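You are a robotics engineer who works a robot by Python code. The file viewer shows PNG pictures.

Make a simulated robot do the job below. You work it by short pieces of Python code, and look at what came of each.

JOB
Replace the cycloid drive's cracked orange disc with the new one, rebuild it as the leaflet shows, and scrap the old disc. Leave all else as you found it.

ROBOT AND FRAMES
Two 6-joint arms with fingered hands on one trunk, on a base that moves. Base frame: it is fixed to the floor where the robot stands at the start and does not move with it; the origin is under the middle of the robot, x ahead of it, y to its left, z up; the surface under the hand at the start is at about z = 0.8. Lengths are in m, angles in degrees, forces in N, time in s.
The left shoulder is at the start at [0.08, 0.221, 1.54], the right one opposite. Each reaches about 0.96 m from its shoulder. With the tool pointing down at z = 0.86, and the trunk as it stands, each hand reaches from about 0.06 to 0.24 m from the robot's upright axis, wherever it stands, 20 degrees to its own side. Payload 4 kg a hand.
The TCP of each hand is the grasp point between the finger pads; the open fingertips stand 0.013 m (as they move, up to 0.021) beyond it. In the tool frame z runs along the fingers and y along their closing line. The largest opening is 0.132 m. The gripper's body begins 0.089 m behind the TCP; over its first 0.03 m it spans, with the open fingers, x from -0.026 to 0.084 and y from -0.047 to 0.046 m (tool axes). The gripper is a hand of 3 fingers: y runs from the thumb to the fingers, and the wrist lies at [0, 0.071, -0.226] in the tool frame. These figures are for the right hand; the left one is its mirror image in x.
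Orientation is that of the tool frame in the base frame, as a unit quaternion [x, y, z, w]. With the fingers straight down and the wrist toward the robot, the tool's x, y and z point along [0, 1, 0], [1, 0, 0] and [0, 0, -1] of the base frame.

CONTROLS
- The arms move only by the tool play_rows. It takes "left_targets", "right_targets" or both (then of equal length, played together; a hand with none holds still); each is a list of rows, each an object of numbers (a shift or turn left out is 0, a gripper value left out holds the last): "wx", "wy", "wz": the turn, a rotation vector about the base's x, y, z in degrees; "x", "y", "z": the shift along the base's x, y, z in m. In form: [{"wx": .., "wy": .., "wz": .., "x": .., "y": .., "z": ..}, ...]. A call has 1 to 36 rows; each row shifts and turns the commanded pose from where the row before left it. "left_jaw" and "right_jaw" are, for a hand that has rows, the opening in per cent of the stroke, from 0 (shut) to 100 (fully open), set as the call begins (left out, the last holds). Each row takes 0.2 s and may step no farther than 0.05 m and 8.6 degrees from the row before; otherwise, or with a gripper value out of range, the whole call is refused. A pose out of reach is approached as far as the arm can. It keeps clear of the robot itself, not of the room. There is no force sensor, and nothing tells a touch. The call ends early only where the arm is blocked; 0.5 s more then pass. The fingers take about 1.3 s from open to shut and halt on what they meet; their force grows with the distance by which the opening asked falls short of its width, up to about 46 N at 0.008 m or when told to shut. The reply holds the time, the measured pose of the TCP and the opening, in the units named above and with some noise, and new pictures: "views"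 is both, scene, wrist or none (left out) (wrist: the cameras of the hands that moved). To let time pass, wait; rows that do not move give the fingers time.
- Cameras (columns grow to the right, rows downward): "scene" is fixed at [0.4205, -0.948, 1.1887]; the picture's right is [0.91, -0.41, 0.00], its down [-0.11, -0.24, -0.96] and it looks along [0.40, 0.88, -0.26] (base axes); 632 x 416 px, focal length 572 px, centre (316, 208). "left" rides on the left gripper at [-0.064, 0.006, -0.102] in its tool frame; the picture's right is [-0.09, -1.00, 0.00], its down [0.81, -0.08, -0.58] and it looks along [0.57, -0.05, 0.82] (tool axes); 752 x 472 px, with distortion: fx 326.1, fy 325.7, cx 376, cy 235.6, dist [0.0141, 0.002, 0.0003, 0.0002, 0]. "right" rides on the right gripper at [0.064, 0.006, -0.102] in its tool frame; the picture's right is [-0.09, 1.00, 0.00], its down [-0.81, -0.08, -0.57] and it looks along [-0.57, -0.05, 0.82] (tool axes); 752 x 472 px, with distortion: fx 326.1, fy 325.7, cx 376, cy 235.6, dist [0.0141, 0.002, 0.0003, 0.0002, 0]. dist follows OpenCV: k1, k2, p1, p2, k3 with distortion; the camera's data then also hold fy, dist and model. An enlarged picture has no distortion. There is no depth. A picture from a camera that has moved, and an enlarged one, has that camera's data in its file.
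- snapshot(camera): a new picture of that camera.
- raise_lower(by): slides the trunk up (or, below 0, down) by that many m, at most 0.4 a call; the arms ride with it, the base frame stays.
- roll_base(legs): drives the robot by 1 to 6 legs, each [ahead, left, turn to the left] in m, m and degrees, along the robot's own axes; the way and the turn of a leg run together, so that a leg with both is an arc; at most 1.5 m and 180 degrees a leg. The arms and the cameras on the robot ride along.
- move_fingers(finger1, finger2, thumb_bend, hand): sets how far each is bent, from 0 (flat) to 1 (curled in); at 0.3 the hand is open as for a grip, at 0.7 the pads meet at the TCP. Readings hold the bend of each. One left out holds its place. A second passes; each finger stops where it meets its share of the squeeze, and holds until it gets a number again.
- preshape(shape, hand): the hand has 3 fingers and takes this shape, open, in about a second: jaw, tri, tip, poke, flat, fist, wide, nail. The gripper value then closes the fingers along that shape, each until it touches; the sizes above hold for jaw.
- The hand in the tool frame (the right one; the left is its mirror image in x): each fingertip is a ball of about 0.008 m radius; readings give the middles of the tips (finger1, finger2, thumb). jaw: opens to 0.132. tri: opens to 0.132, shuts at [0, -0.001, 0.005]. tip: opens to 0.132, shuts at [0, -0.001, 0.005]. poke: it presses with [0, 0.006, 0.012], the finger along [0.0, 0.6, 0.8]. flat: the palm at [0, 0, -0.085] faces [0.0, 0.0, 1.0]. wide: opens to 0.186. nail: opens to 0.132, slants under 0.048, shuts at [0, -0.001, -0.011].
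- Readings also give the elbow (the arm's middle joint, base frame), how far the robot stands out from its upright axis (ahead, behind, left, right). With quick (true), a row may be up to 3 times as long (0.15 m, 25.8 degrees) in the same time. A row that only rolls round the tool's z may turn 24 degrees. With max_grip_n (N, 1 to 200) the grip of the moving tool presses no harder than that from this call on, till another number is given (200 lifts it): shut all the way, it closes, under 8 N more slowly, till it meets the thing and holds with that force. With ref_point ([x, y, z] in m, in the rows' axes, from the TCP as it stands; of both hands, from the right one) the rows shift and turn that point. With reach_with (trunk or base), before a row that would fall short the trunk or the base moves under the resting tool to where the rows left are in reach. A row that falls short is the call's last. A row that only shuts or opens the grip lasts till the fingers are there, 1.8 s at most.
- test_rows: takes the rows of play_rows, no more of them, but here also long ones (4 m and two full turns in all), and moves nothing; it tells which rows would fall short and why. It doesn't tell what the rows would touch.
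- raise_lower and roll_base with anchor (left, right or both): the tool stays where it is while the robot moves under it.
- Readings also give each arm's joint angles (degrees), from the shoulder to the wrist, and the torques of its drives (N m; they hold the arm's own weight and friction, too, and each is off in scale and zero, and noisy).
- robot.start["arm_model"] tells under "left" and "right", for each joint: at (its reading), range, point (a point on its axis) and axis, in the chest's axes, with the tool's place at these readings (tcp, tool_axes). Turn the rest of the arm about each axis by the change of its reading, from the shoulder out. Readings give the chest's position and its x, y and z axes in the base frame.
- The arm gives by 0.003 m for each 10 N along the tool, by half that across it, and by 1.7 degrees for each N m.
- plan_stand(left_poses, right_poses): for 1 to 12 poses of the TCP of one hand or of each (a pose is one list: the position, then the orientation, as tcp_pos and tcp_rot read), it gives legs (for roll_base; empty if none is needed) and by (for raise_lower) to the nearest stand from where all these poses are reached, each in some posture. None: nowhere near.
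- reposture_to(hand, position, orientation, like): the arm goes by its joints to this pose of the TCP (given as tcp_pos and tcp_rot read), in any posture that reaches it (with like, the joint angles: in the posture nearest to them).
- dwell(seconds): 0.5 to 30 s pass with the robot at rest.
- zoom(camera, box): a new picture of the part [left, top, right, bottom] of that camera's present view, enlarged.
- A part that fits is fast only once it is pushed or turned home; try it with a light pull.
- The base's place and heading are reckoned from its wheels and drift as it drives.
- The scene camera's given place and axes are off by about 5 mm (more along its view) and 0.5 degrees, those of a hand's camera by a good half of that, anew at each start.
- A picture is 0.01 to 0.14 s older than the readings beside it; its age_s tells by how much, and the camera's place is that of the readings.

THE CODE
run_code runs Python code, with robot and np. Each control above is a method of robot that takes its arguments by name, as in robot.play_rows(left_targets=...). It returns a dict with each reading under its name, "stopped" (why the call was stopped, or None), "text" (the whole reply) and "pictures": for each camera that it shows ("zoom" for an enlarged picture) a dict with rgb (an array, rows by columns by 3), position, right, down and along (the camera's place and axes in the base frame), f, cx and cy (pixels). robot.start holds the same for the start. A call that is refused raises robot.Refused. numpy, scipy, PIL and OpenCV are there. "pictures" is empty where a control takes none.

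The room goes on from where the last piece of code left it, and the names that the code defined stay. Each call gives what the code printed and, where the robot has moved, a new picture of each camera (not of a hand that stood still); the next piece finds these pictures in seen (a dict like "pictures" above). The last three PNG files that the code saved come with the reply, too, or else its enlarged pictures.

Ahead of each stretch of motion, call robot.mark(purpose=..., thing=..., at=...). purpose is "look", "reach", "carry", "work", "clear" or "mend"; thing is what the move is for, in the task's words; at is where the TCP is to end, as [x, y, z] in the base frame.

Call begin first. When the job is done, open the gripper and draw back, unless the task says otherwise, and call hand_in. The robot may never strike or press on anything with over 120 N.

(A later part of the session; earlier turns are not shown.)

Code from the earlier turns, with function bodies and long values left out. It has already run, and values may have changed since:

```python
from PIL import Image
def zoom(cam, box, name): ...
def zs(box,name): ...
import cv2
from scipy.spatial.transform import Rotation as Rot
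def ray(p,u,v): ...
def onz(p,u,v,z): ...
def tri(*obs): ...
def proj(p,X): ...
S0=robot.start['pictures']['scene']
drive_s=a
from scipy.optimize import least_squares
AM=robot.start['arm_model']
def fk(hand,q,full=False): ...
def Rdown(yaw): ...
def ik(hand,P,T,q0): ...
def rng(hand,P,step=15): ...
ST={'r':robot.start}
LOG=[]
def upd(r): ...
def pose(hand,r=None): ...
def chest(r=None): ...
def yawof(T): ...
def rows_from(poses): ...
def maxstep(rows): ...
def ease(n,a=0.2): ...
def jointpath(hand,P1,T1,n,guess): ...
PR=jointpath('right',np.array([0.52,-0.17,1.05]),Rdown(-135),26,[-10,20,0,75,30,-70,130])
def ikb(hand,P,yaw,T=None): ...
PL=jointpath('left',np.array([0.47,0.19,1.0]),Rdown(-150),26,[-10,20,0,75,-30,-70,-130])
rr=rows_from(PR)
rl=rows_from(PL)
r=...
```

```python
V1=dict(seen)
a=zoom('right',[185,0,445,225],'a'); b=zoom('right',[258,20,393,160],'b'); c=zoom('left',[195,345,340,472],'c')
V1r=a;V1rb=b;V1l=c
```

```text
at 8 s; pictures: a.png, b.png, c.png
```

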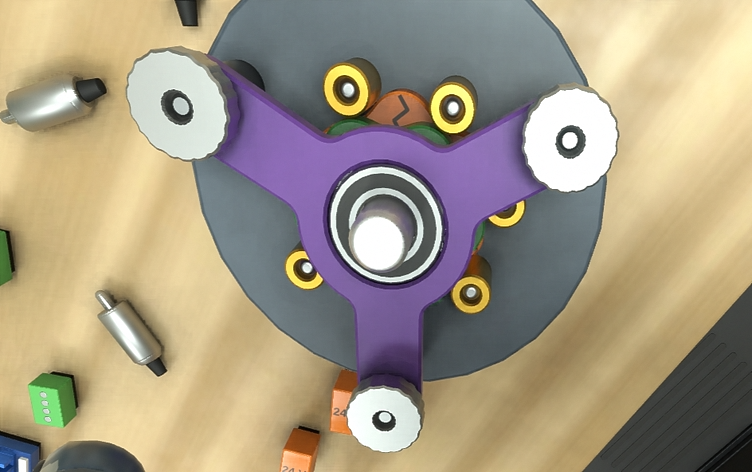

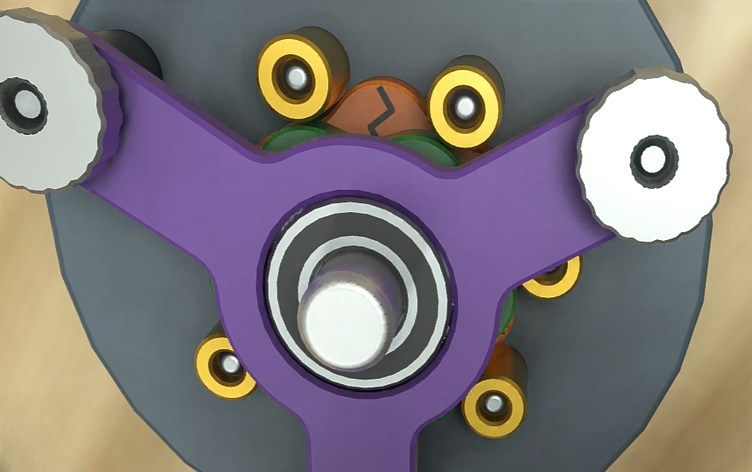

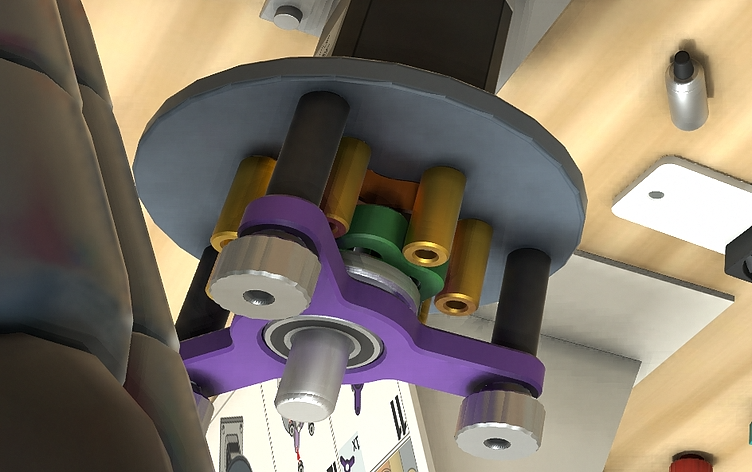

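```python
print('A',tri((V1r,570,141),(drive_s,323,145)))
print('B',tri((V1r,177,106),(drive_s,475,54)),tri((V1r,177,106),(V1l,497,444)))
print('C',tri((V1r,384,419),(drive_s,97,76)),tri((V1r,384,419),(V1l,257,297)))
print('shaft',tri((V1r,378,243),(drive_s,299,78)),tri((V1r,378,243),(V1l,302,406)))
for z in (0.94,0.945,0.95,0.955):
    A_,B_,C_=[onz(V1r,*uv,z) for uv in [(570,141),(177,106),(384,419)]]
    print(z,A_,B_,C_,np.linalg.norm(A_-B_),np.linalg.norm(A_-C_),np.linalg.norm(C_-B_),(A_+B_+C_)/3)
print('roller',tri((V1r,345,89),(drive_s,385,229)),tri((V1r,452,108),(drive_s,265,239)),tri((V1r,470,294),(drive_s,176,221)))
print('green conn',tri((V1['right'],303,259),(S0,169,233)),tri((V1['right'],303,259),(V1['left'],287,209)))
```

```text
A (array([ 0.7319, -0.038 ,  0.9531]), [0.0018, 0.0018])
B (array([0.8001, 0.0341, 0.9557]), [0.0015, 0.0015]) (array([0.8023, 0.0355, 0.9503]), [0.0002, 0.0002])
C (array([0.702 , 0.0582, 0.9528]), [0.0024, 0.0024]) (array([0.7029, 0.0584, 0.9493]), [0.0004, 0.0004])
shaft (array([0.7449, 0.0182, 0.9572]), [0.0019, 0.0019]) (array([0.7455, 0.0186, 0.9521]), [0.0006, 0.0006])
0.94 [ 0.7314 -0.0385  0.94  ] [0.8042 0.0396 0.94  ] [0.7004 0.0632 0.94  ] 0.10678282762007335 0.10627715700340157 0.10654147492592811 [0.7453 0.0214 0.94  ]
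0.945 [ 0.7322 -0.0386  0.945 ] [0.8034 0.0377 0.945 ] [0.7019 0.0607 0.945 ] 0.10427029049960104 0.10377651801508624 0.10403461669237685 [0.7459 0.0199 0.945 ]
0.95 [ 0.7331 -0.0386  0.95  ] [0.8025 0.0358 0.95  ] [0.7035 0.0582 0.95  ] 0.10175775337912871 0.10127587902677088 0.10152775845882557 [0.7464 0.0185 0.95  ]
0.955 [ 0.7339 -0.0387  0.955 ] [0.8017 0.0338 0.955 ] [0.7051 0.0558 0.955 ] 0.09924521625865647 0.09877524003845556 0.0990209002252744 [0.7469 0.017  0.955 ]
roller (array([0.772 , 0.0092, 0.9157]), [0.0088, 0.0088]) (array([ 0.7409, -0.0103,  0.9203]), [0.017, 0.017]) (array([0.7095, 0.0161, 0.9226]), [0.0019, 0.0019])
green conn (array([0.6116, 0.1983, 0.8257]), [0.0033, 0.0033]) (array([0.6116, 0.2026, 0.817 ]), [0.0008, 0.0008])
at 8 s; pictures: none, as the robot has not moved
```

```python
def ortho(p,cen,z,half,N=760,grid=None,name=None,marks=()):
    # image up = +x, image left = +y
    s=(np.arange(N)+.5)/N*2*half-half
    X=cen[0]-s[:,None]+0*s[None,:];Y=cen[1]-s[None,:]+0*s[:,None]
    W=np.stack([X,Y,np.full_like(X,z)],-1).reshape(-1,3)
    uv=proj(p,W);front=(W-p['position'])@p['along']>0.01
    uv[~front]=-99
    uv=uv.reshape(N,N,2).astype(np.float32)-0.5*0
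    im=cv2.remap(np.ascontiguousarray(p['rgb']),uv[...,0],uv[...,1],cv2.INTER_CUBIC)
    def px(x,y): return (cen[1]+half-y)/(2*half)*N-.5,(cen[0]+half-x)/(2*half)*N-.5
    if grid:
        ov=im.copy()
        for k in range(int(np.ceil((cen[0]-half)/grid)),int((cen[0]+half)/grid)+1):
            v=int(round(px(k*grid,0)[1]));cv2.line(ov,(0,v),(N,v),(0,255,255),1)
        for k in range(int(np.ceil((cen[1]-half)/grid)),int(np.floor((cen[1]+half)/grid))+1):
            u=int(round(px(0,k*grid)[0]));cv2.line(ov,(u,0),(u,N),(0,255,255),1)
        im=cv2.addWeighted(ov,.35,im,.65,0)
        for k in range(int(np.ceil((cen[0]-half)/grid)),int((cen[0]+half)/grid)+1):
            v=int(round(px(k*grid,0)[1]));cv2.putText(im,f'{k*grid:.3f}',(2,v-2),0,.38,(255,0,0),1)
        for k in range(int(np.ceil((cen[1]-half)/grid)),int(np.floor((cen[1]+half)/grid))+1):
            u=int(round(px(0,k*grid)[0]));cv2.putText(im,f'{k*grid:.3f}',(u+2,N-4-12*(k%2)),0,.38,(255,0,0),1)
    for (x,y,r) in marks:
        u,v=px(x,y);cv2.circle(im,(int(u*16),int(v*16)),int(r/(2*half)*N*16),(255,0,255),1,cv2.LINE_AA,4)
    if name: Image.fromarray(im).save(name+'.png')
    return im
print(tri((V1['right'],319,328),(V1['left'],243,12)))
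ortho(V1r,(0.75,0.015),0.95,0.08,grid=0.01,name='a')
ortho(V1['left'],(0.7,0.2),0.803,0.28,grid=0.05,name='b')
ortho(S0,(0.72,-0.12),0.803,0.28,grid=0.05,name='c');
```

```text
(array([0.482 , 0.304 , 0.7959]), [0.0017, 0.0017])
at 8 s; pictures: a.png, b.png, c.png
```

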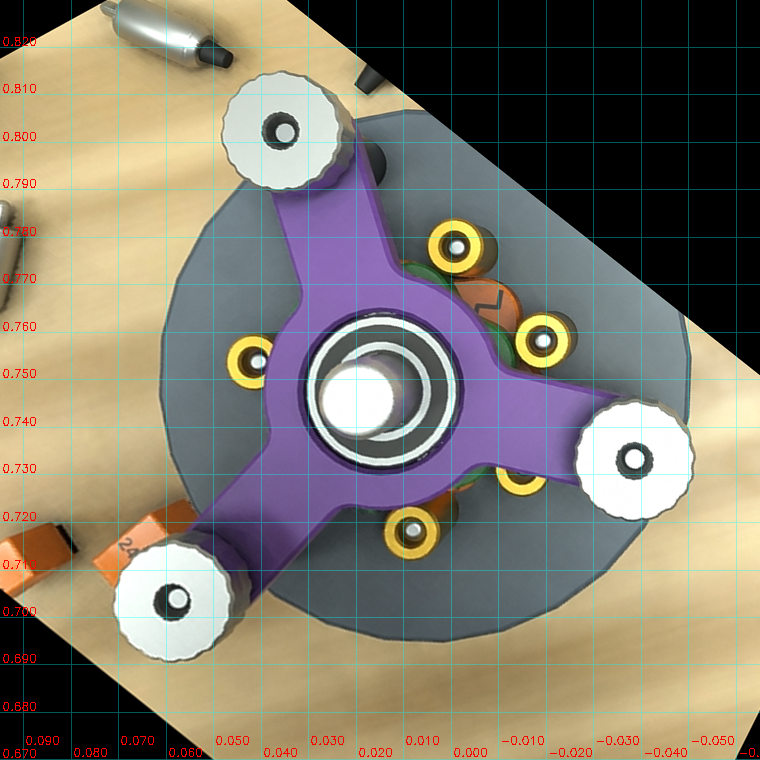

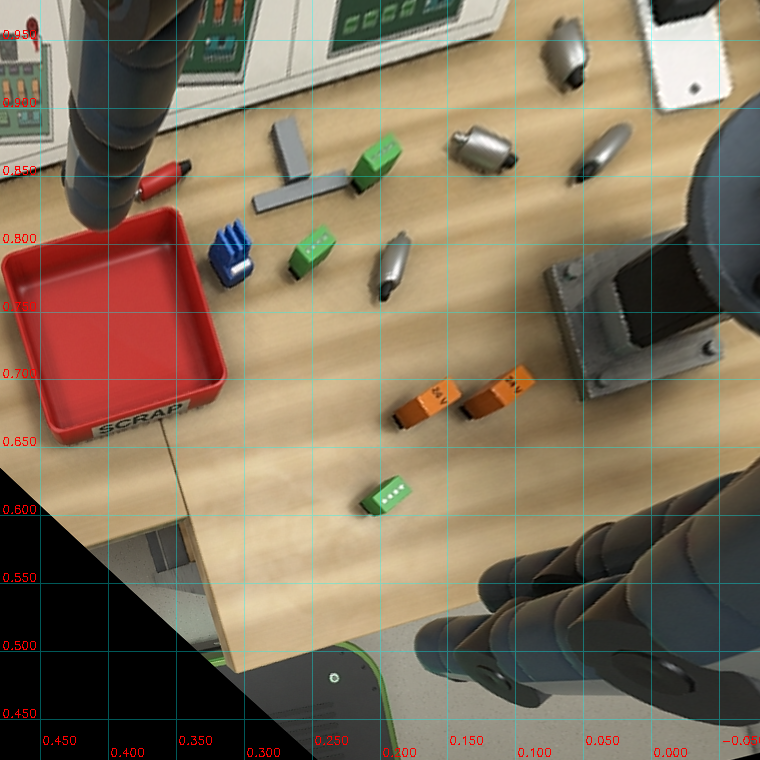

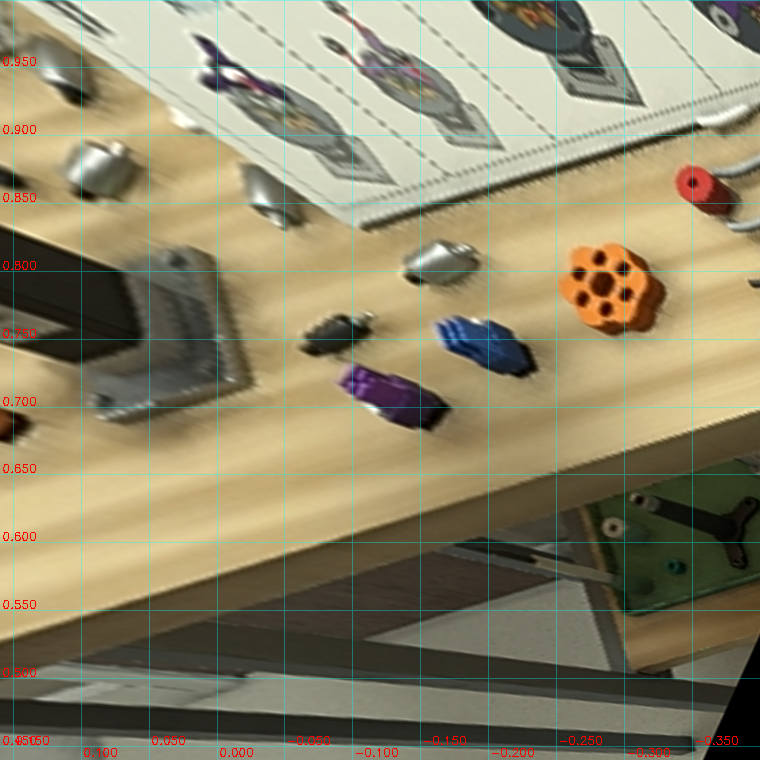

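```python
for i in range(5):
    r=robot.snapshot(camera='right');p=r['pictures']['right']
    print(list(r.keys()) if i==0 else '',p['position'],p['along'],p['right'],r.get('right_tcp_pos'))
print(r['text'])
for i in range(3):
    r=robot.zoom(camera='right',box=[185,0,445,225]);p=r['pictures']['zoom'];print(p['position'],p['along'],p['f'],p['cx'],p['cy'])
P,T=pose('right');p=V1['right']
print('cam in tool',T.T@(p['position']-P),T.T@p['right'],T.T@p['down'],T.T@p['along'])
```

```text
['stopped', 'text', 'taken', 'pictures'] [ 0.7676 -0.0413  1.1525] [-0.4564  0.3525 -0.817 ] [-0.6213 -0.7836  0.0091] None
 [ 0.7676 -0.0413  1.1525] [-0.4564  0.3525 -0.817 ] [-0.6213 -0.7836  0.0091] None
 [ 0.7676 -0.0413  1.1525] [-0.4564  0.3525 -0.817 ] [-0.6213 -0.7836  0.0091] None
 [ 0.7676 -0.0413  1.1525] [-0.4564  0.3525 -0.817 ] [-0.6213 -0.7836  0.0091] None
 [ 0.7676 -0.0413  1.1525] [-0.4564  0.3525 -0.817 ] [-0.6213 -0.7836  0.0091] None
taken
[ 0.7676 -0.0413  1.1525] [-0.4564  0.3525 -0.817 ] 688.1 503.8 493.9
[ 0.7676 -0.0413  1.1525] [-0.4564  0.3525 -0.817 ] 688.1 503.8 493.9
[ 0.7676 -0.0413  1.1525] [-0.4564  0.3525 -0.817 ] 688.1 503.8 493.9
cam in tool [ 0.0639  0.0069 -0.1022] [-0.0925  0.9958  0.0017] [-0.8136 -0.0746 -0.5766] [-0.574  -0.0548  0.817 ]
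at 8 s; pictures: 035_zoom.png, 036_zoom.png, 037_zoom.png
```

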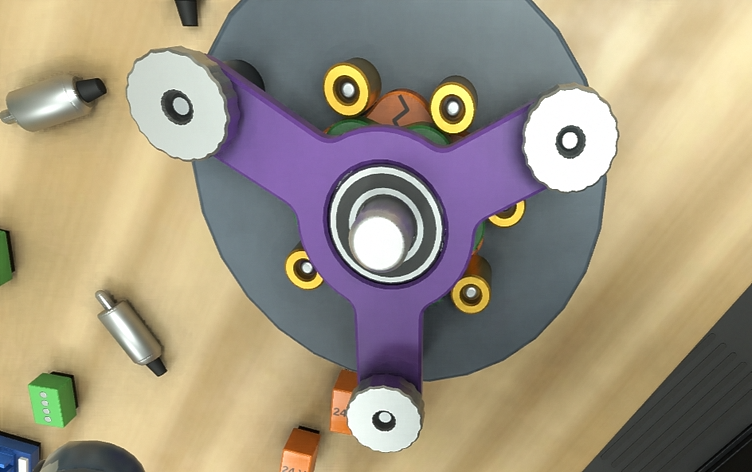

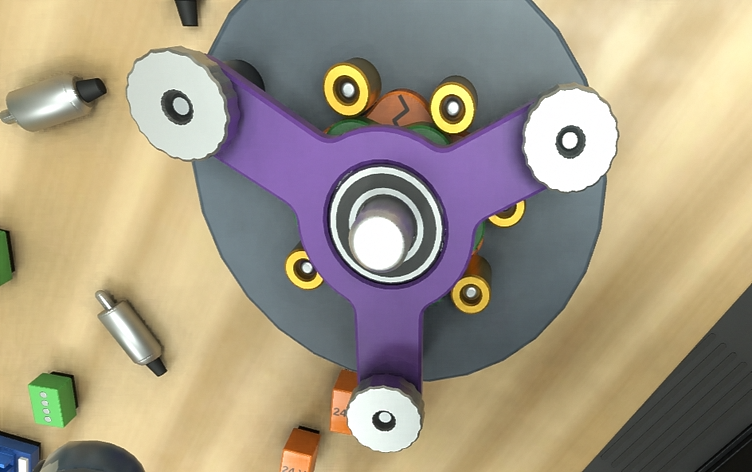

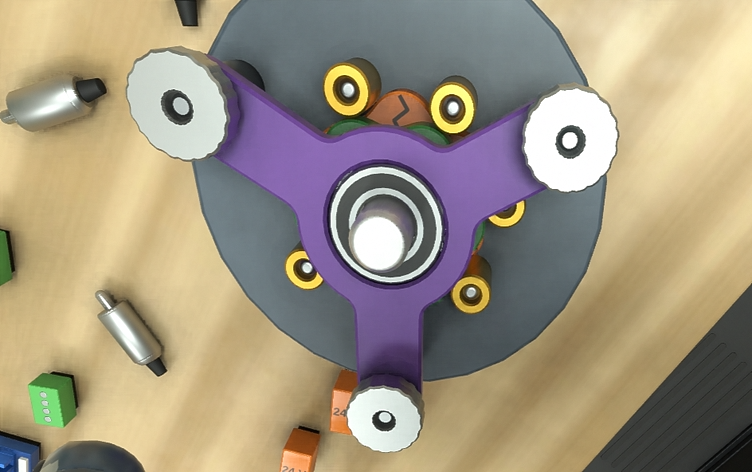

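```python
from scipy.spatial.transform import Slerp
HE={'right':[],'left':[]}
FT=[]
def camR(p): 
    M=np.array([p['right'],p['down'],p['along']]).T
    u,_,vt=np.linalg.svd(M);return u@vt
def addHE(r):
    for h in ('right','left'):
        if h in r.get('pictures',{}):
            p=r['pictures'][h];P,T=pose(h,r)
            HE[h].append((T.T@(p['position']-P),T.T@camR(p)))
addHE(robot.start)
def he(h):
    t=np.mean([a for a,b in HE[h]],0);R=Rot.from_matrix([b for a,b in HE[h]]).mean().as_matrix()
    return t,R
HEN={}
for h,s in (('right',1),('left',-1)):
    al=np.array([-0.5727*s,-0.0532,0.8180]);al/=np.linalg.norm(al)
    ri=np.array([-0.0925,0.9957*s,0]);ri-=al*(ri@al);ri/=np.linalg.norm(ri)
    HEN[h]=(np.array([0.064*s,0.006,-0.102]),np.array([ri,np.cross(al,ri),al]).T)
def tcp_from_cam(p,h):
    t,R=HEN[h];T=camR(p)@R.T
    return np.array(p['position'])-T@t,T
CUR={h:tcp_from_cam(V1[h],h) for h in ('right','left')}
print(CUR['right'][0],pose('right')[0],CUR['left'][0],pose('left')[0])
def tilt(T): return np.degrees(T[:2,2])
def status(h,r):
    P,T=CUR[h]
    print(f"t={r['clock']} {h} cam-tcp {P} yaw {yawof(T):.2f} tilt {np.round(tilt(T),2)} | read {r[h+'_tcp_pos']} open {r[h+'_opening']} bend {r[h+'_bend']}\n   tips {r[h+'_fingertips']} q {r[h+'_joint angles']}\n   tq {r[h+'_joint torques']}")
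def after(r,hands):
    upd(r)
    for h in hands:
        p=r['pictures'][h] if h in r.get('pictures',{}) else robot.snapshot(camera=h)['pictures'][h]
        P,T=pose(h,r);HE[h].append((T.T@(p['position']-P),T.T@camR(p)))
        CUR[h]=tcp_from_cam(p,h);ST[h+'_pic']=p
        FT.append((h,r[h+'_shape'],r[h+'_opening'],r[h+'_bend'],r[h+'_fingertips']))
        status(h,r)
    LOG.append({k:v for k,v in r.items() if k not in('pictures','text')})
    return r
def plan(start,wps,smooth=0.3):
    # wps: (P, yaw or T, speed)
    ps=[start[0]];Ts=[start[1]];ts=[0]
    for P,Y,v in wps:
        T=Ts[-1] if Y is None else (Rdown(Y) if np.isscalar(Y) else Y)
        P=np.array(P,float)
        ang=np.degrees(Rot.from_matrix(T@Ts[-1].T).magnitude())
        ts.append(ts[-1]+max(np.linalg.norm(P-ps[-1])/v,ang/38.,1e-3));ps.append(P);Ts.append(T)
    n=max(1,int(np.ceil((ts[-1]+smooth)/0.2-1e-6)))
    sl=Slerp(ts,Rot.from_matrix(Ts));ps=np.array(ps);out=[]
    for k in range(n+1):
        t=k/n*(ts[-1]+smooth)
        tt=np.clip(t-np.linspace(0,smooth,9),0,ts[-1])
        out.append((np.array([np.interp(tt,ts,ps[:,i]).mean() for i in range(3)]),sl(tt).mean().as_matrix()))
    return out
def pct(o): return float(np.clip(o/0.132*100,0,100))
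def go(h,wps,jaw=None,grip=None,smooth=0.3,test=False,views='wrist'):
    rows=rows_from(plan(CUR[h],wps,smooth))
    if test:
        t=robot.test_rows(**{h+'_targets':rows})['text'];print(len(rows),t.split('\n')[0]);return t
    assert len(rows)<=36,len(rows)
    kw={h+'_targets':rows,'views':views}
    if jaw is not None: kw[h+'_jaw']=pct(jaw)
    if grip is not None: kw['max_grip_n']=grip
    return after(robot.play_rows(**kw),[h])
def rel(h,rows,jaw=None,grip=None,**k):
    kw={h+'_targets':rows,'views':'wrist'};kw.update(k)
    if jaw is not None: kw[h+'_jaw']=pct(jaw)
    if grip is not None: kw['max_grip_n']=grip
    return after(robot.play_rows(**kw),[h])
def zat(cam,X,half,name=None):
    p=robot.snapshot(camera=cam)['pictures'][cam]
    u,v=proj(p,X)[0];d=(np.array(X)-p['position'])@p['along'];hh=half*p['f']/d
    H,W=p['rgb'].shape[:2];hw=hh*W/H
    u=np.clip(u,hw,W-hw);v=np.clip(v,hh,H-hh)
    box=[float(max(0,u-hw)),float(max(0,v-hh)),float(min(W,u+hw)),float(min(H,v+hh))]
    q=robot.zoom(camera=cam,box=[int(round(x)) for x in box])['pictures']['zoom']
    if name: Image.fromarray(q['rgb']).save(name+'.png')
    return q
NA=np.array([0.7331,-0.0386,0.950]);NB=np.array([0.8025,0.0358,0.950]);NC=np.array([0.7035,0.0582,0.950])
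w=[(NA+[0,0,0.045],-147,0.1)]
go('right',w+[(NA+[0,0,0.003],-147,0.1),(NA+[0,0,0.003],-60,0.1)],test=True)
robot.mark(purpose='reach',thing='near thumb nut',at=list(NA+[0,0,0.003]))
go('right',w,jaw=0.045)
V2=zat('right',NA,0.02,'a');V2w=zat('right',[0.746,0.018,0.95],0.07,'b');zat('scene',NA+[0,0,0.02],0.05,'c');
```

```text
[ 0.7166 -0.0019  1.0506] [ 0.7171 -0.0015  1.0503] [0.5977 0.3409 1.0009] [0.599  0.3405 0.9993]
19 every row is in reach
t=10.3 right cam-tcp [ 0.7312 -0.0407  0.9953] yaw -147.09 tilt [0.12 0.14] | read [0.7313, -0.0408, 0.9942] open 0.045 bend [0.57, 0.57, 0.56]
   tips [[0.0116, 0.0295, 0.0053], [-0.0119, 0.0299, 0.0045], [0.0009, -0.0321, 0.0039]] q [2.1, -0.1, 0.0, 105.9, 15.9, -68.7, 155.8]
   tq [0.0, 13.42, -0.66, 5.73, -0.14, 0.5, 0.07]
at 10 s; pictures: scene, right, a.png, b.png, c.png
```

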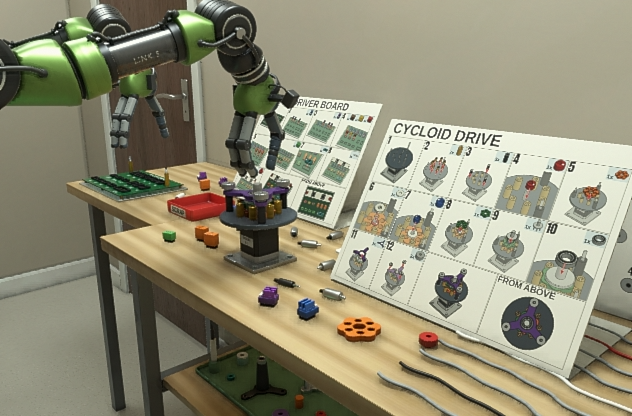

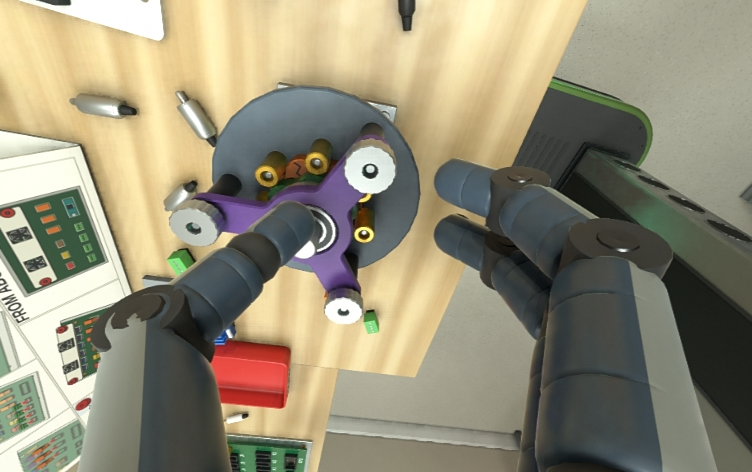

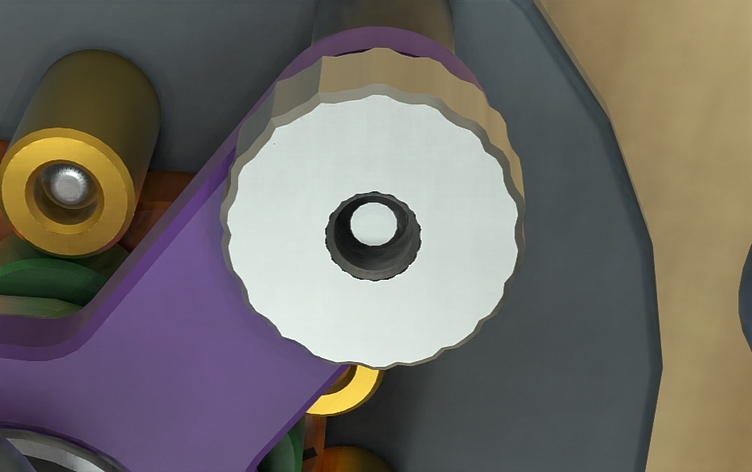

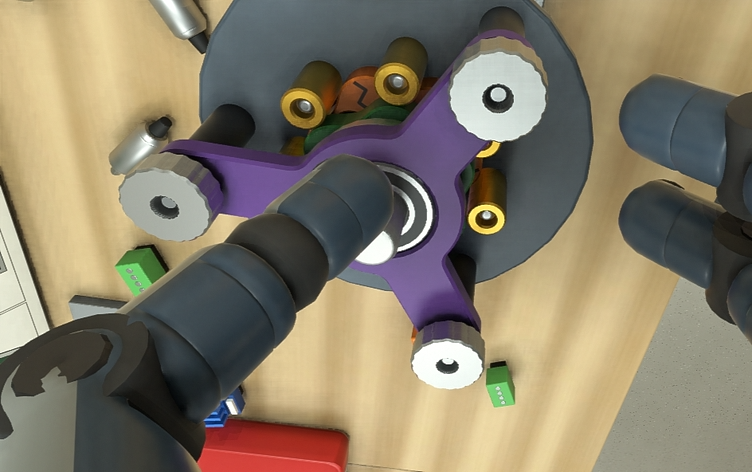

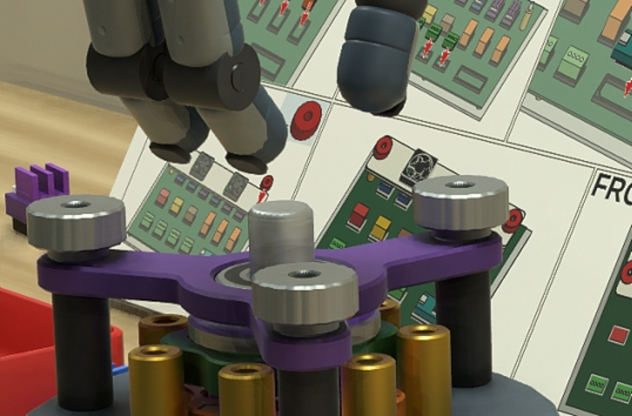

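```python
from scipy.ndimage import map_coordinates, gaussian_filter1d
def samp(p,W):
    uv=proj(p,W.reshape(-1,3))-PIXOFF;im=p['rgb'].astype(float)
    H,Wd=im.shape[:2]
    out=np.stack([map_coordinates(im[...,c],[uv[:,1],uv[:,0]],order=1,mode='nearest') for c in range(3)],-1)
    ok=(uv[:,0]>1)&(uv[:,0]<Wd-2)&(uv[:,1]>1)&(uv[:,1]<H-2)
    return out.reshape(W.shape),ok.reshape(W.shape[:-1])
PIXOFF=0.5
def fitcirc(p,X0,r,tol=0.0012,arc=(0,360),fixr=False,chan=None,sign=0,n=120,draw=None,it=3):
    X=np.array(X0,float);th=np.radians(np.linspace(arc[0],arc[1],n,endpoint=False))
    D=np.stack([np.cos(th),np.sin(th),0*th],1)
    for k in range(it):
        s=np.linspace(-tol,tol,61)
        W=X+D[:,None,:]*(r+s)[None,:,None]
        C,ok=samp(p,W)
        if chan is None: G=np.linalg.norm(gaussian_filter1d(C,1.5,axis=1,order=1),axis=2)
        else:
            G=gaussian_filter1d(C@np.array(chan,float),1.5,axis=1,order=1);G=np.abs(G) if sign==0 else G*sign
        j=G[:,2:-2].argmax(1)+2;g=G[np.arange(n),j];v=ok.all(1)&(g>0.25*np.median(g))
        E=(X+D*(r+s[j])[:,None])[v]
        def f(x): return (np.linalg.norm(E[:,:2]-x[:2],axis=1)-(r if fixr else x[2]))*1000
        x=least_squares(f,np.r_[X[:2],r],loss='cauchy',f_scale=0.12,x_scale=0.001).x
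        X[:2]=x[:2]
        if not fixr: r=x[2]
        tol=max(tol*0.6,0.0005)
    res=np.abs(f(x))
    if draw is not None:
        for u,v_ in proj(p,E)-PIXOFF: cv2.circle(draw,(int(round(u)),int(round(v_))),1,(255,0,0),-1)
    return X,r,float(np.median(res)),float((res<.2).mean())
def dr(p): return np.ascontiguousarray(p['rgb']).copy()
def save(im,n): Image.fromarray(im).save(n+'.png')
OBS=[]
d1=dr(V1r);d2=dr(V2w);d3=dr(V2)
for nm,p,d,pts in (('V1',V1r,d1,dict(A=(570,141),B=(177,106),C=(384,419))),('V2w',V2w,d2,dict(A=(498,97),B=(165,206),C=(447,365))),('V2',V2,d3,dict(A=(373,236)))):
    for k,uv in pts.items():
        X0=onz(p,*uv,0.95)
        X,r_,e,fr=fitcirc(p,X0,0.0039,chan=(1,1,1),sign=1,draw=d)
        X2,r2,e2,fr2=fitcirc(p,X,0.0119,chan=(1,1,1),sign=-1,draw=d,tol=0.0008)
        print(nm,k,X,round(r_,5),round(e,3),fr,'|',X2,round(r2,5),round(e2,3))
        OBS.append((k,p,proj(p,X)[0]))
for k in 'ABC': print(k,tri(*[(p,*uv) for kk,p,uv in OBS if kk==k]))
P,T=CUR['right'];tips=P+np.array(ST['r']['right_fingertips'])@T.T
Z1=zat('right',(tips[0]+tips[1])/2,0.024);Z2=zat('right',tips[2],0.02);
def drawball(p,X,r,d):
    o=p['position'];a=(X-o);L=np.linalg.norm(a);a/=L;e1=np.cross(a,[0,0,1]);e1/=np.linalg.norm(e1);e2=np.cross(a,e1)
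    th=np.linspace(0,2*np.pi,80);rr_=r*L/np.sqrt(L*L-r*r)
    cv2.polylines(d,[np.round((proj(p,X+rr_*(np.outer(np.cos(th),e1)+np.outer(np.sin(th),e2)))-.5)*16).astype(np.int32)],True,(255,255,0),1,cv2.LINE_AA,4)
e1_=dr(Z1);e2_=dr(Z2)
for t in tips: drawball(Z1,t,0.008,e1_);drawball(Z2,t,0.008,e2_)
save(d2,'a');save(e1_,'b');save(e2_,'c')
```

```text
V1 A [ 0.7327 -0.0386  0.95  ] 0.00398 0.056 0.975 | [ 0.7327 -0.0386  0.95  ] 0.01221 0.116
V1 B [0.8023 0.0359 0.95  ] 0.00401 0.048 0.9916666666666667 | [0.8022 0.036  0.95  ] 0.0121 0.117
V1 C [0.7029 0.0588 0.95  ] 0.00395 0.058 0.9333333333333333 | [0.7029 0.0588 0.95  ] 0.01211 0.128
V2w A [ 0.7332 -0.0383  0.95  ] 0.00401 0.05 0.9833333333333333 | [ 0.7331 -0.0382  0.95  ] 0.01218 0.12
V2w B [0.8028 0.0362 0.95  ] 0.00404 0.074 0.95 | [0.8027 0.0362 0.95  ] 0.01207 0.119
V2w C [0.7034 0.0592 0.95  ] 0.00397 0.065 0.8942307692307693 | [0.7033 0.0592 0.95  ] 0.01212 0.123
V2 A [ 0.7333 -0.0383  0.95  ] 0.00404 0.036 1.0 | [ 0.7332 -0.0382  0.95  ] 0.01215 0.115
A (array([ 0.7332, -0.0386,  0.9509]), [0.0003, 0.0001, 0.0002])
B (array([0.8024, 0.0357, 0.9506]), [0.0003, 0.0003])
C (array([0.7035, 0.0583, 0.9509]), [0.0002, 0.0002])
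at 10 s; pictures: a.png, b.png, c.png
```

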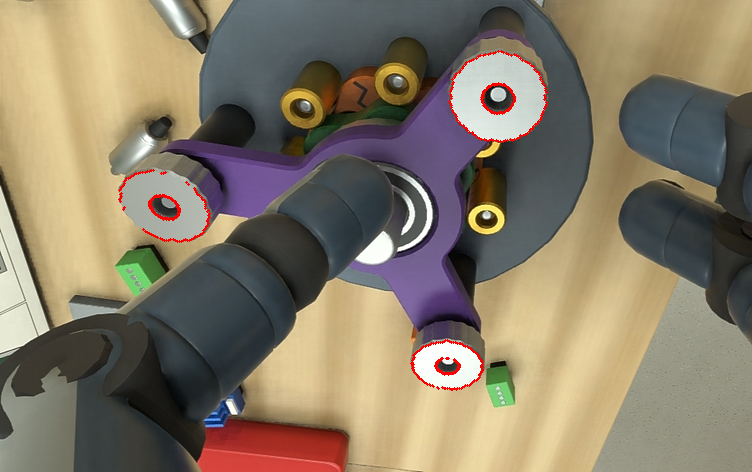

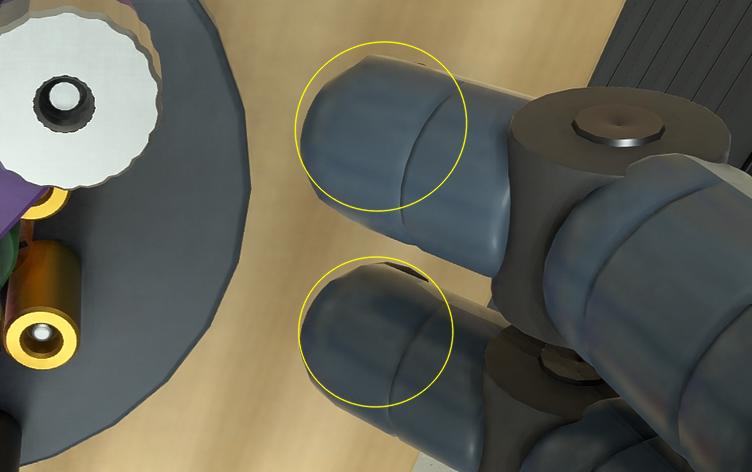

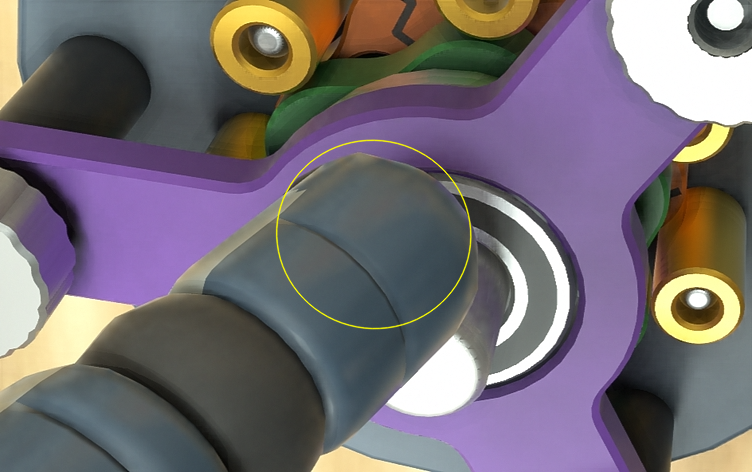

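```python
NA=np.array([0.7332,-0.0384,0.9505]);NB=np.array([0.8027,0.0360,0.9505]);NC=np.array([0.7035,0.0588,0.9505])
def tgt(X,yaw,off):
    # TCP so that world point X lies at tool offset off
    return np.array(X)-Rdown(yaw)@np.array(off)
G=tgt(NA,-147,[-0.0007,0.0008,0.0017]);print(G)
go('right',[(G+[0,0,0.015],-147,0.06),(G,-147,0.03)],jaw=0.038)
q=zat('right',NA,0.026,'a');zat('scene',NA,0.03,'b')
print(fitcirc(q,NA,0.004,chan=(1,1,1),sign=1))
```

```text
[ 0.7343 -0.0386  0.9522]
t=12.0 right cam-tcp [ 0.7338 -0.0379  0.9537] yaw -147.13 tilt [0.04 0.1 ] | read [0.7338, -0.0396, 0.9544] open 0.0394 bend [0.59, 0.59, 0.58]
   tips [[0.0116, 0.0269, 0.0048], [-0.0117, 0.0268, 0.0053], [-0.0001, -0.0278, 0.0035]] q [1.9, -0.2, 0.0, 99.1, 16.7, -62.0, 153.9]
   tq [-0.58, 12.75, -0.54, 5.6, -0.13, 0.42, 0.11]
(array([ 0.7328, -0.0378,  0.9505]), np.float64(0.004005132305212284), 0.03694675849101256, 1.0)
at 12 s; pictures: scene, right, a.png, b.png
```

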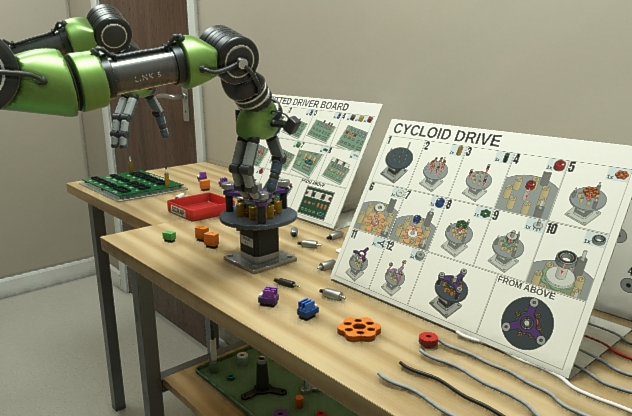

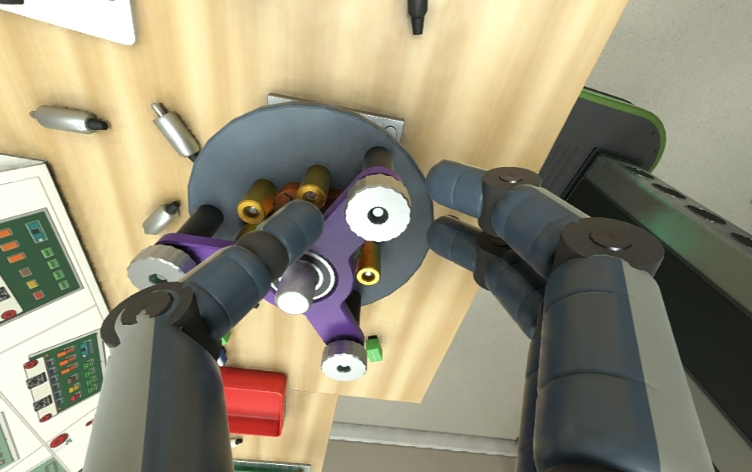

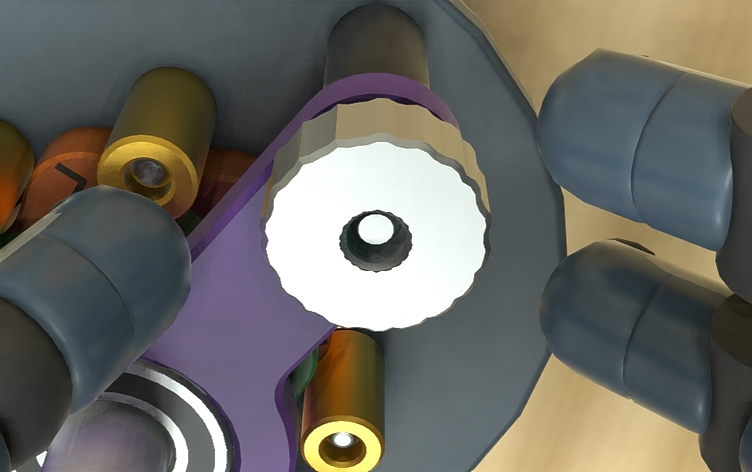

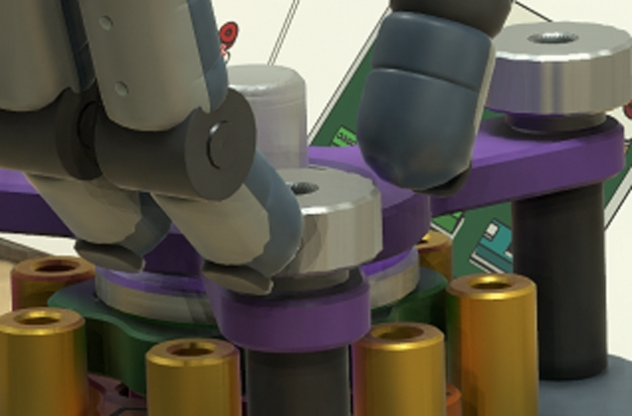

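```python
NA=np.array([0.7331,-0.0383,0.951])
rel('right',[dict(z=-0.002),{},{}],jaw=0.0,grip=20)
g0=zat('right',NA,0.026,'a');print(fitcirc(g0,NA,0.004,chan=(1,1,1),sign=1))
zat('scene',NA,0.03,'b');
```

```text
t=13.2 right cam-tcp [ 0.7328 -0.0388  0.9495] yaw -147.02 tilt [0.03 0.07] | read [0.7333, -0.0394, 0.9514] open 0.019 bend [0.65, 0.64, 0.63]
   tips [[0.0116, 0.0152, 0.0053], [-0.0111, 0.0175, 0.006], [0.0003, -0.0204, 0.0039]] q [1.8, -0.3, 0.0, 98.9, 16.7, -61.7, 153.8]
   tq [0.31, 12.69, -0.85, 5.89, 0.0, 0.53, 0.06]
(array([ 0.7332, -0.0402,  0.951 ]), np.float64(0.00389514306448742), 0.03503907644607663, 1.0)
at 13 s; pictures: scene, right, a.png, b.png
```

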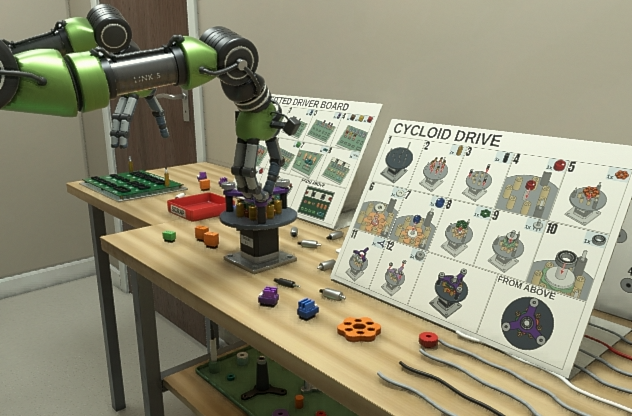

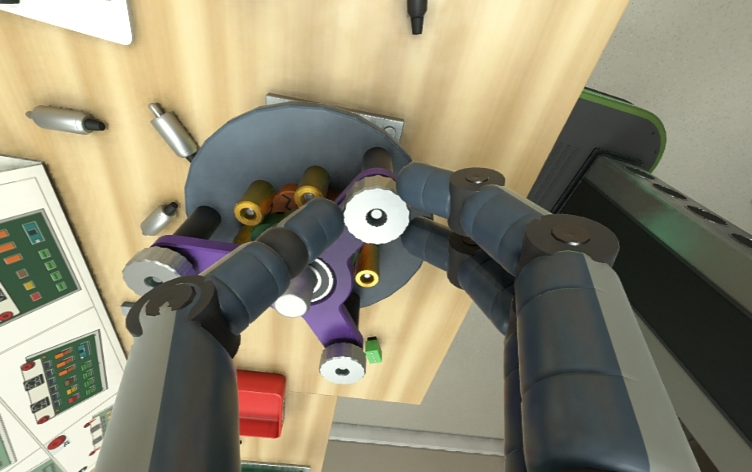

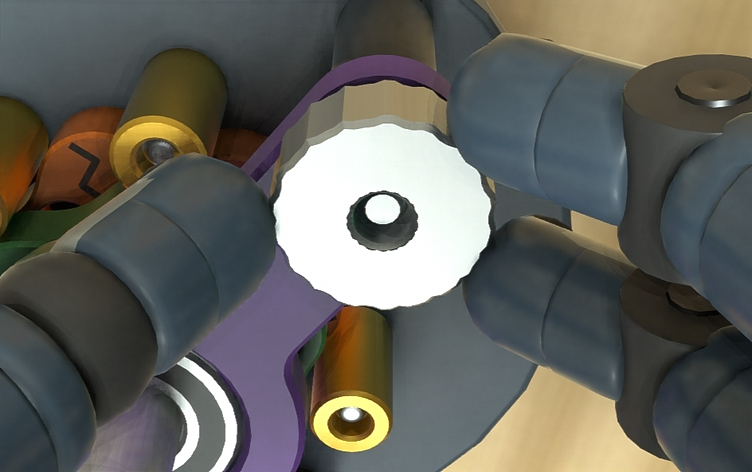

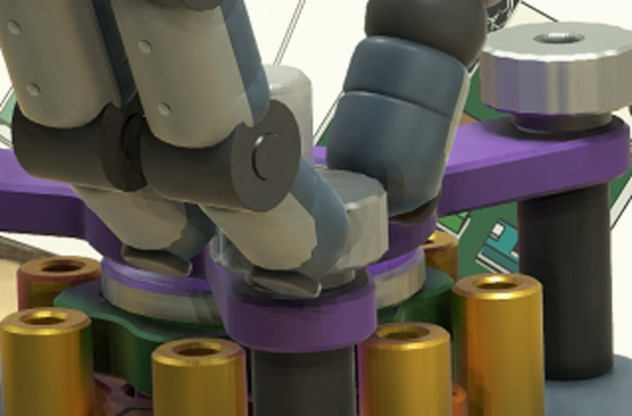

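```python
print(robot.test_rows(right_targets=[dict(wz=8)]*36)['text'])
print(robot.test_rows(right_targets=[dict(wz=-4)]*8)['text'])
```

```text
right hand would fall short: row 13, 14, 15, 16, 17, 18, 19, 20, 21, 22, 23, 24, 25, 26, 27, 28, 29, 30, 31, 32, 33, 34, 35, 36 (row 13: joint 5 at its end (1 is at the shoulder); short by 0.001 m and 6.0 degrees; another posture of the arm reaches the last pose; with reach_with the robot looks for a place from which the rows are in reach)
right fingertips at the last pose, as now bent (base frame): [[0.715, -0.039, 0.945], [0.729, -0.019, 0.945], [0.75, -0.052, 0.947]]
right hand would fall short: row 5, 6, 7, 8 (row 5: joint 6 at its end (1 is at the shoulder); short by 0.001 m and 4.0 degrees; another posture of the arm reaches the last pose; with reach_with the robot looks for a place from which the rows are in reach)
right fingertips at the last pose, as now bent (base frame): [[0.719, -0.052, 0.945], [0.717, -0.028, 0.945], [0.755, -0.039, 0.947]]
at 13 s; pictures: scene
```

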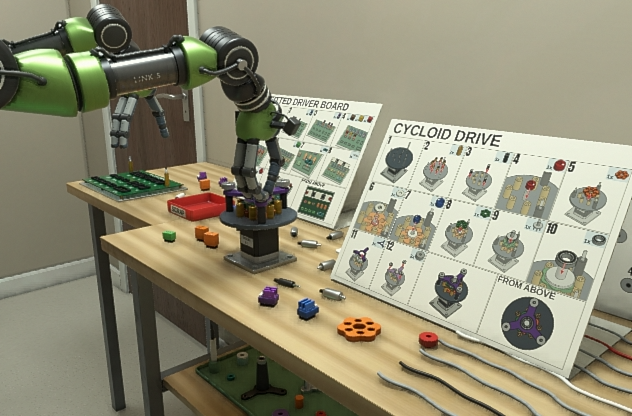

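```python
zoom('left',[620,170,752,300],'a');zoom('scene',[110,150,180,196],'b');zoom('scene',[565,238,615,288],'c');
```

```text
at 13 s; pictures: a.png, b.png, c.png
```

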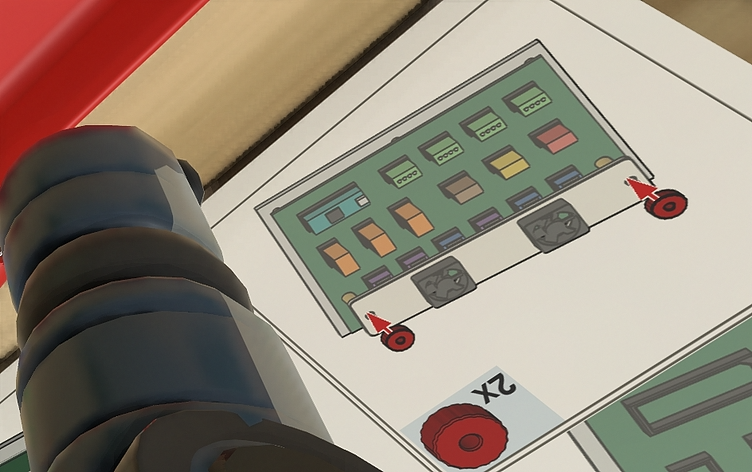

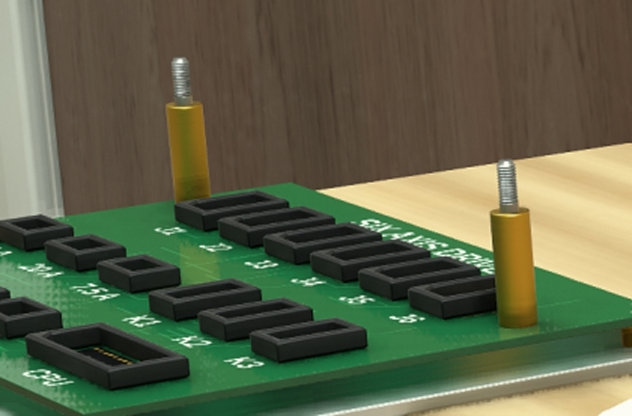

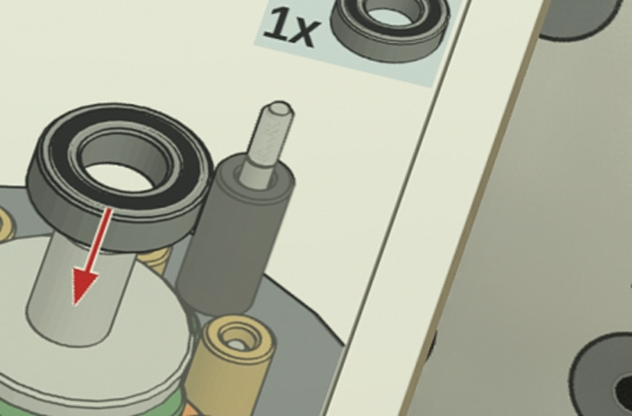

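```python
robot.mark(purpose='work',thing='near thumb nut (unscrew)',at=list(CUR['right'][0]))
def turnrows(ang,dz,step=8.4):
    n=int(np.ceil(abs(ang)/step))+1
    w=np.ones(n);w[0]=w[-1]=.5;w/=w.sum()
    return [dict(wz=float(ang*k),z=float(dz*k)) for k in w]
P,T=CUR['right']
rel('right',turnrows(92,0.0006),ref_point=[float(x) for x in T@np.array([-0.0012,0,0])])
g1=zat('right',NA,0.026,'a');print(fitcirc(g1,NA,0.004,chan=(1,1,1),sign=1,tol=0.002))
zat('scene',NA,0.03,'b');zat('left',NA,0.03,'c');
```

```text
t=16.2 right cam-tcp [ 0.7337 -0.0365  0.9557] yaw -55.21 tilt [-0.12  0.35] | read [0.7349, -0.0371, 0.9556] open 0.0172 bend [0.68, 0.66, 0.66]
   tips [[0.012, 0.0132, 0.004], [-0.0122, 0.0144, 0.0043], [0.0009, -0.0114, 0.0011]] q [6.2, 14.9, 0.0, 80.4, 37.8, -112.6, 70.1]
   tq [0.95, 17.27, -0.65, 3.99, -0.57, 0.29, -0.28]
(array([ 0.7326, -0.0382,  0.951 ]), np.float64(0.004029598591012432), 0.042888450599556406, 0.8389830508474576)
at 16 s; pictures: scene, right, a.png, b.png, c.png
```

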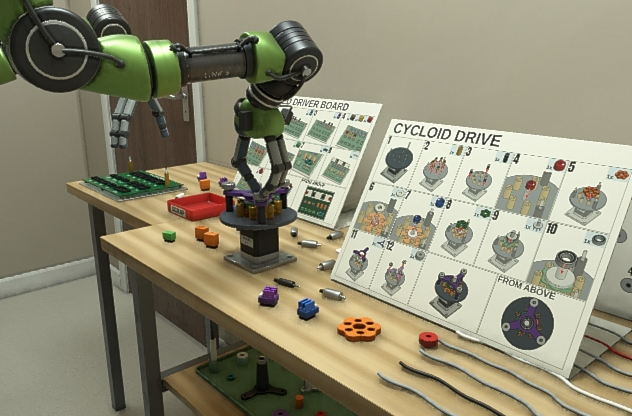

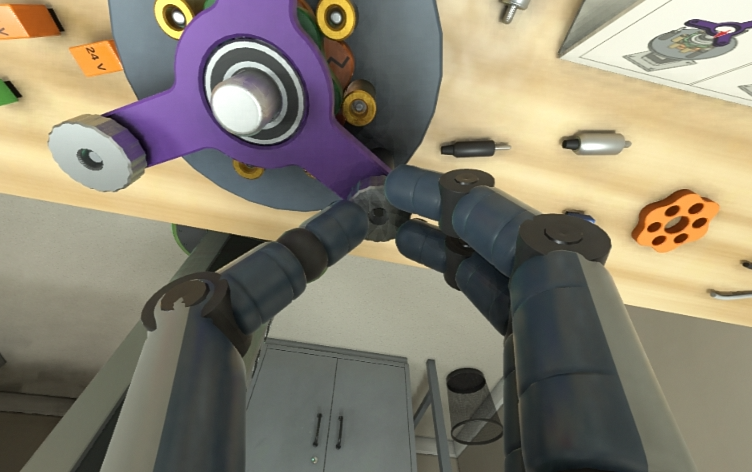

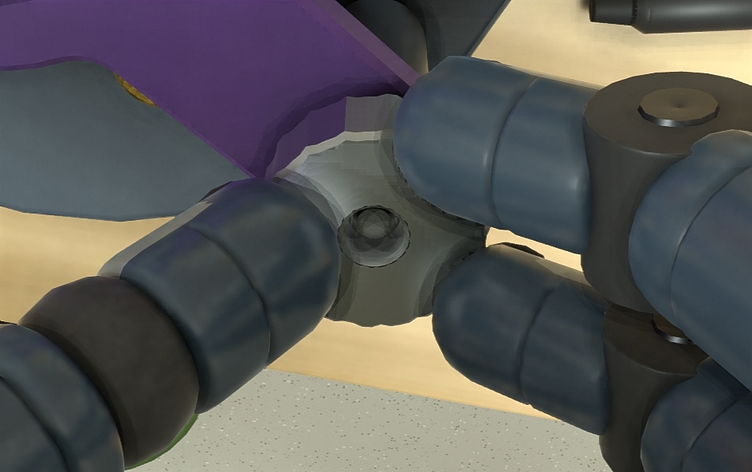

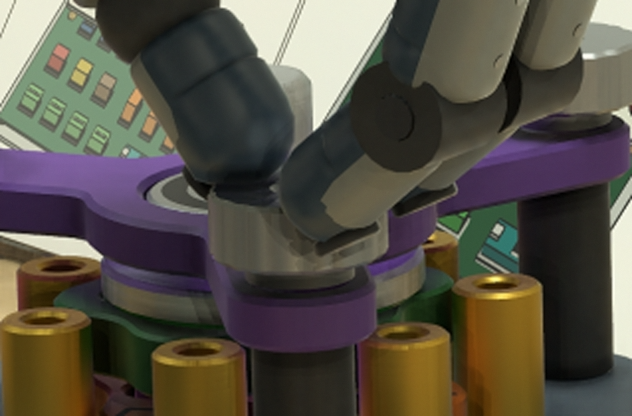

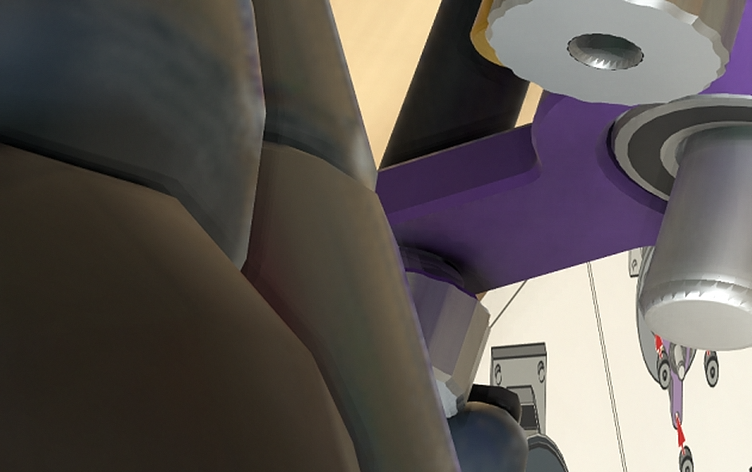

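```python
import glob
fs=sorted(glob.glob('*_zoom.png'));print(fs[-14:])
robot.mark(purpose='mend',thing='near thumb nut (grip slipped, take it anew)',at=[0.733,-0.038,0.95])
rel('right',[{}],jaw=0.038)
g2=zat('right',NA,0.026,'a');print(fitcirc(g2,NA,0.004,chan=(1,1,1),sign=1,tol=0.002))
s2=zat('scene',NA,0.03,'b');
```

```text
[]
t=17.3 right cam-tcp [ 0.7346 -0.0373  0.9511] yaw -55.31 tilt [-0.05 -0.01] | read [0.7352, -0.0381, 0.9523] open 0.0397 bend [0.59, 0.58, 0.58]
   tips [[0.0124, 0.0266, 0.0048], [-0.0118, 0.027, 0.005], [-0.0004, -0.0284, 0.0047]] q [6.0, 14.9, 0.0, 80.0, 37.4, -112.2, 70.0]
   tq [0.11, 18.57, -0.14, 5.11, 0.11, -0.38, 0.0]
(array([ 0.7336, -0.038 ,  0.951 ]), np.float64(0.003919649074354548), 0.06748707050960875, 0.8739495798319328)
at 17 s; pictures: scene, right, a.png, b.png
```

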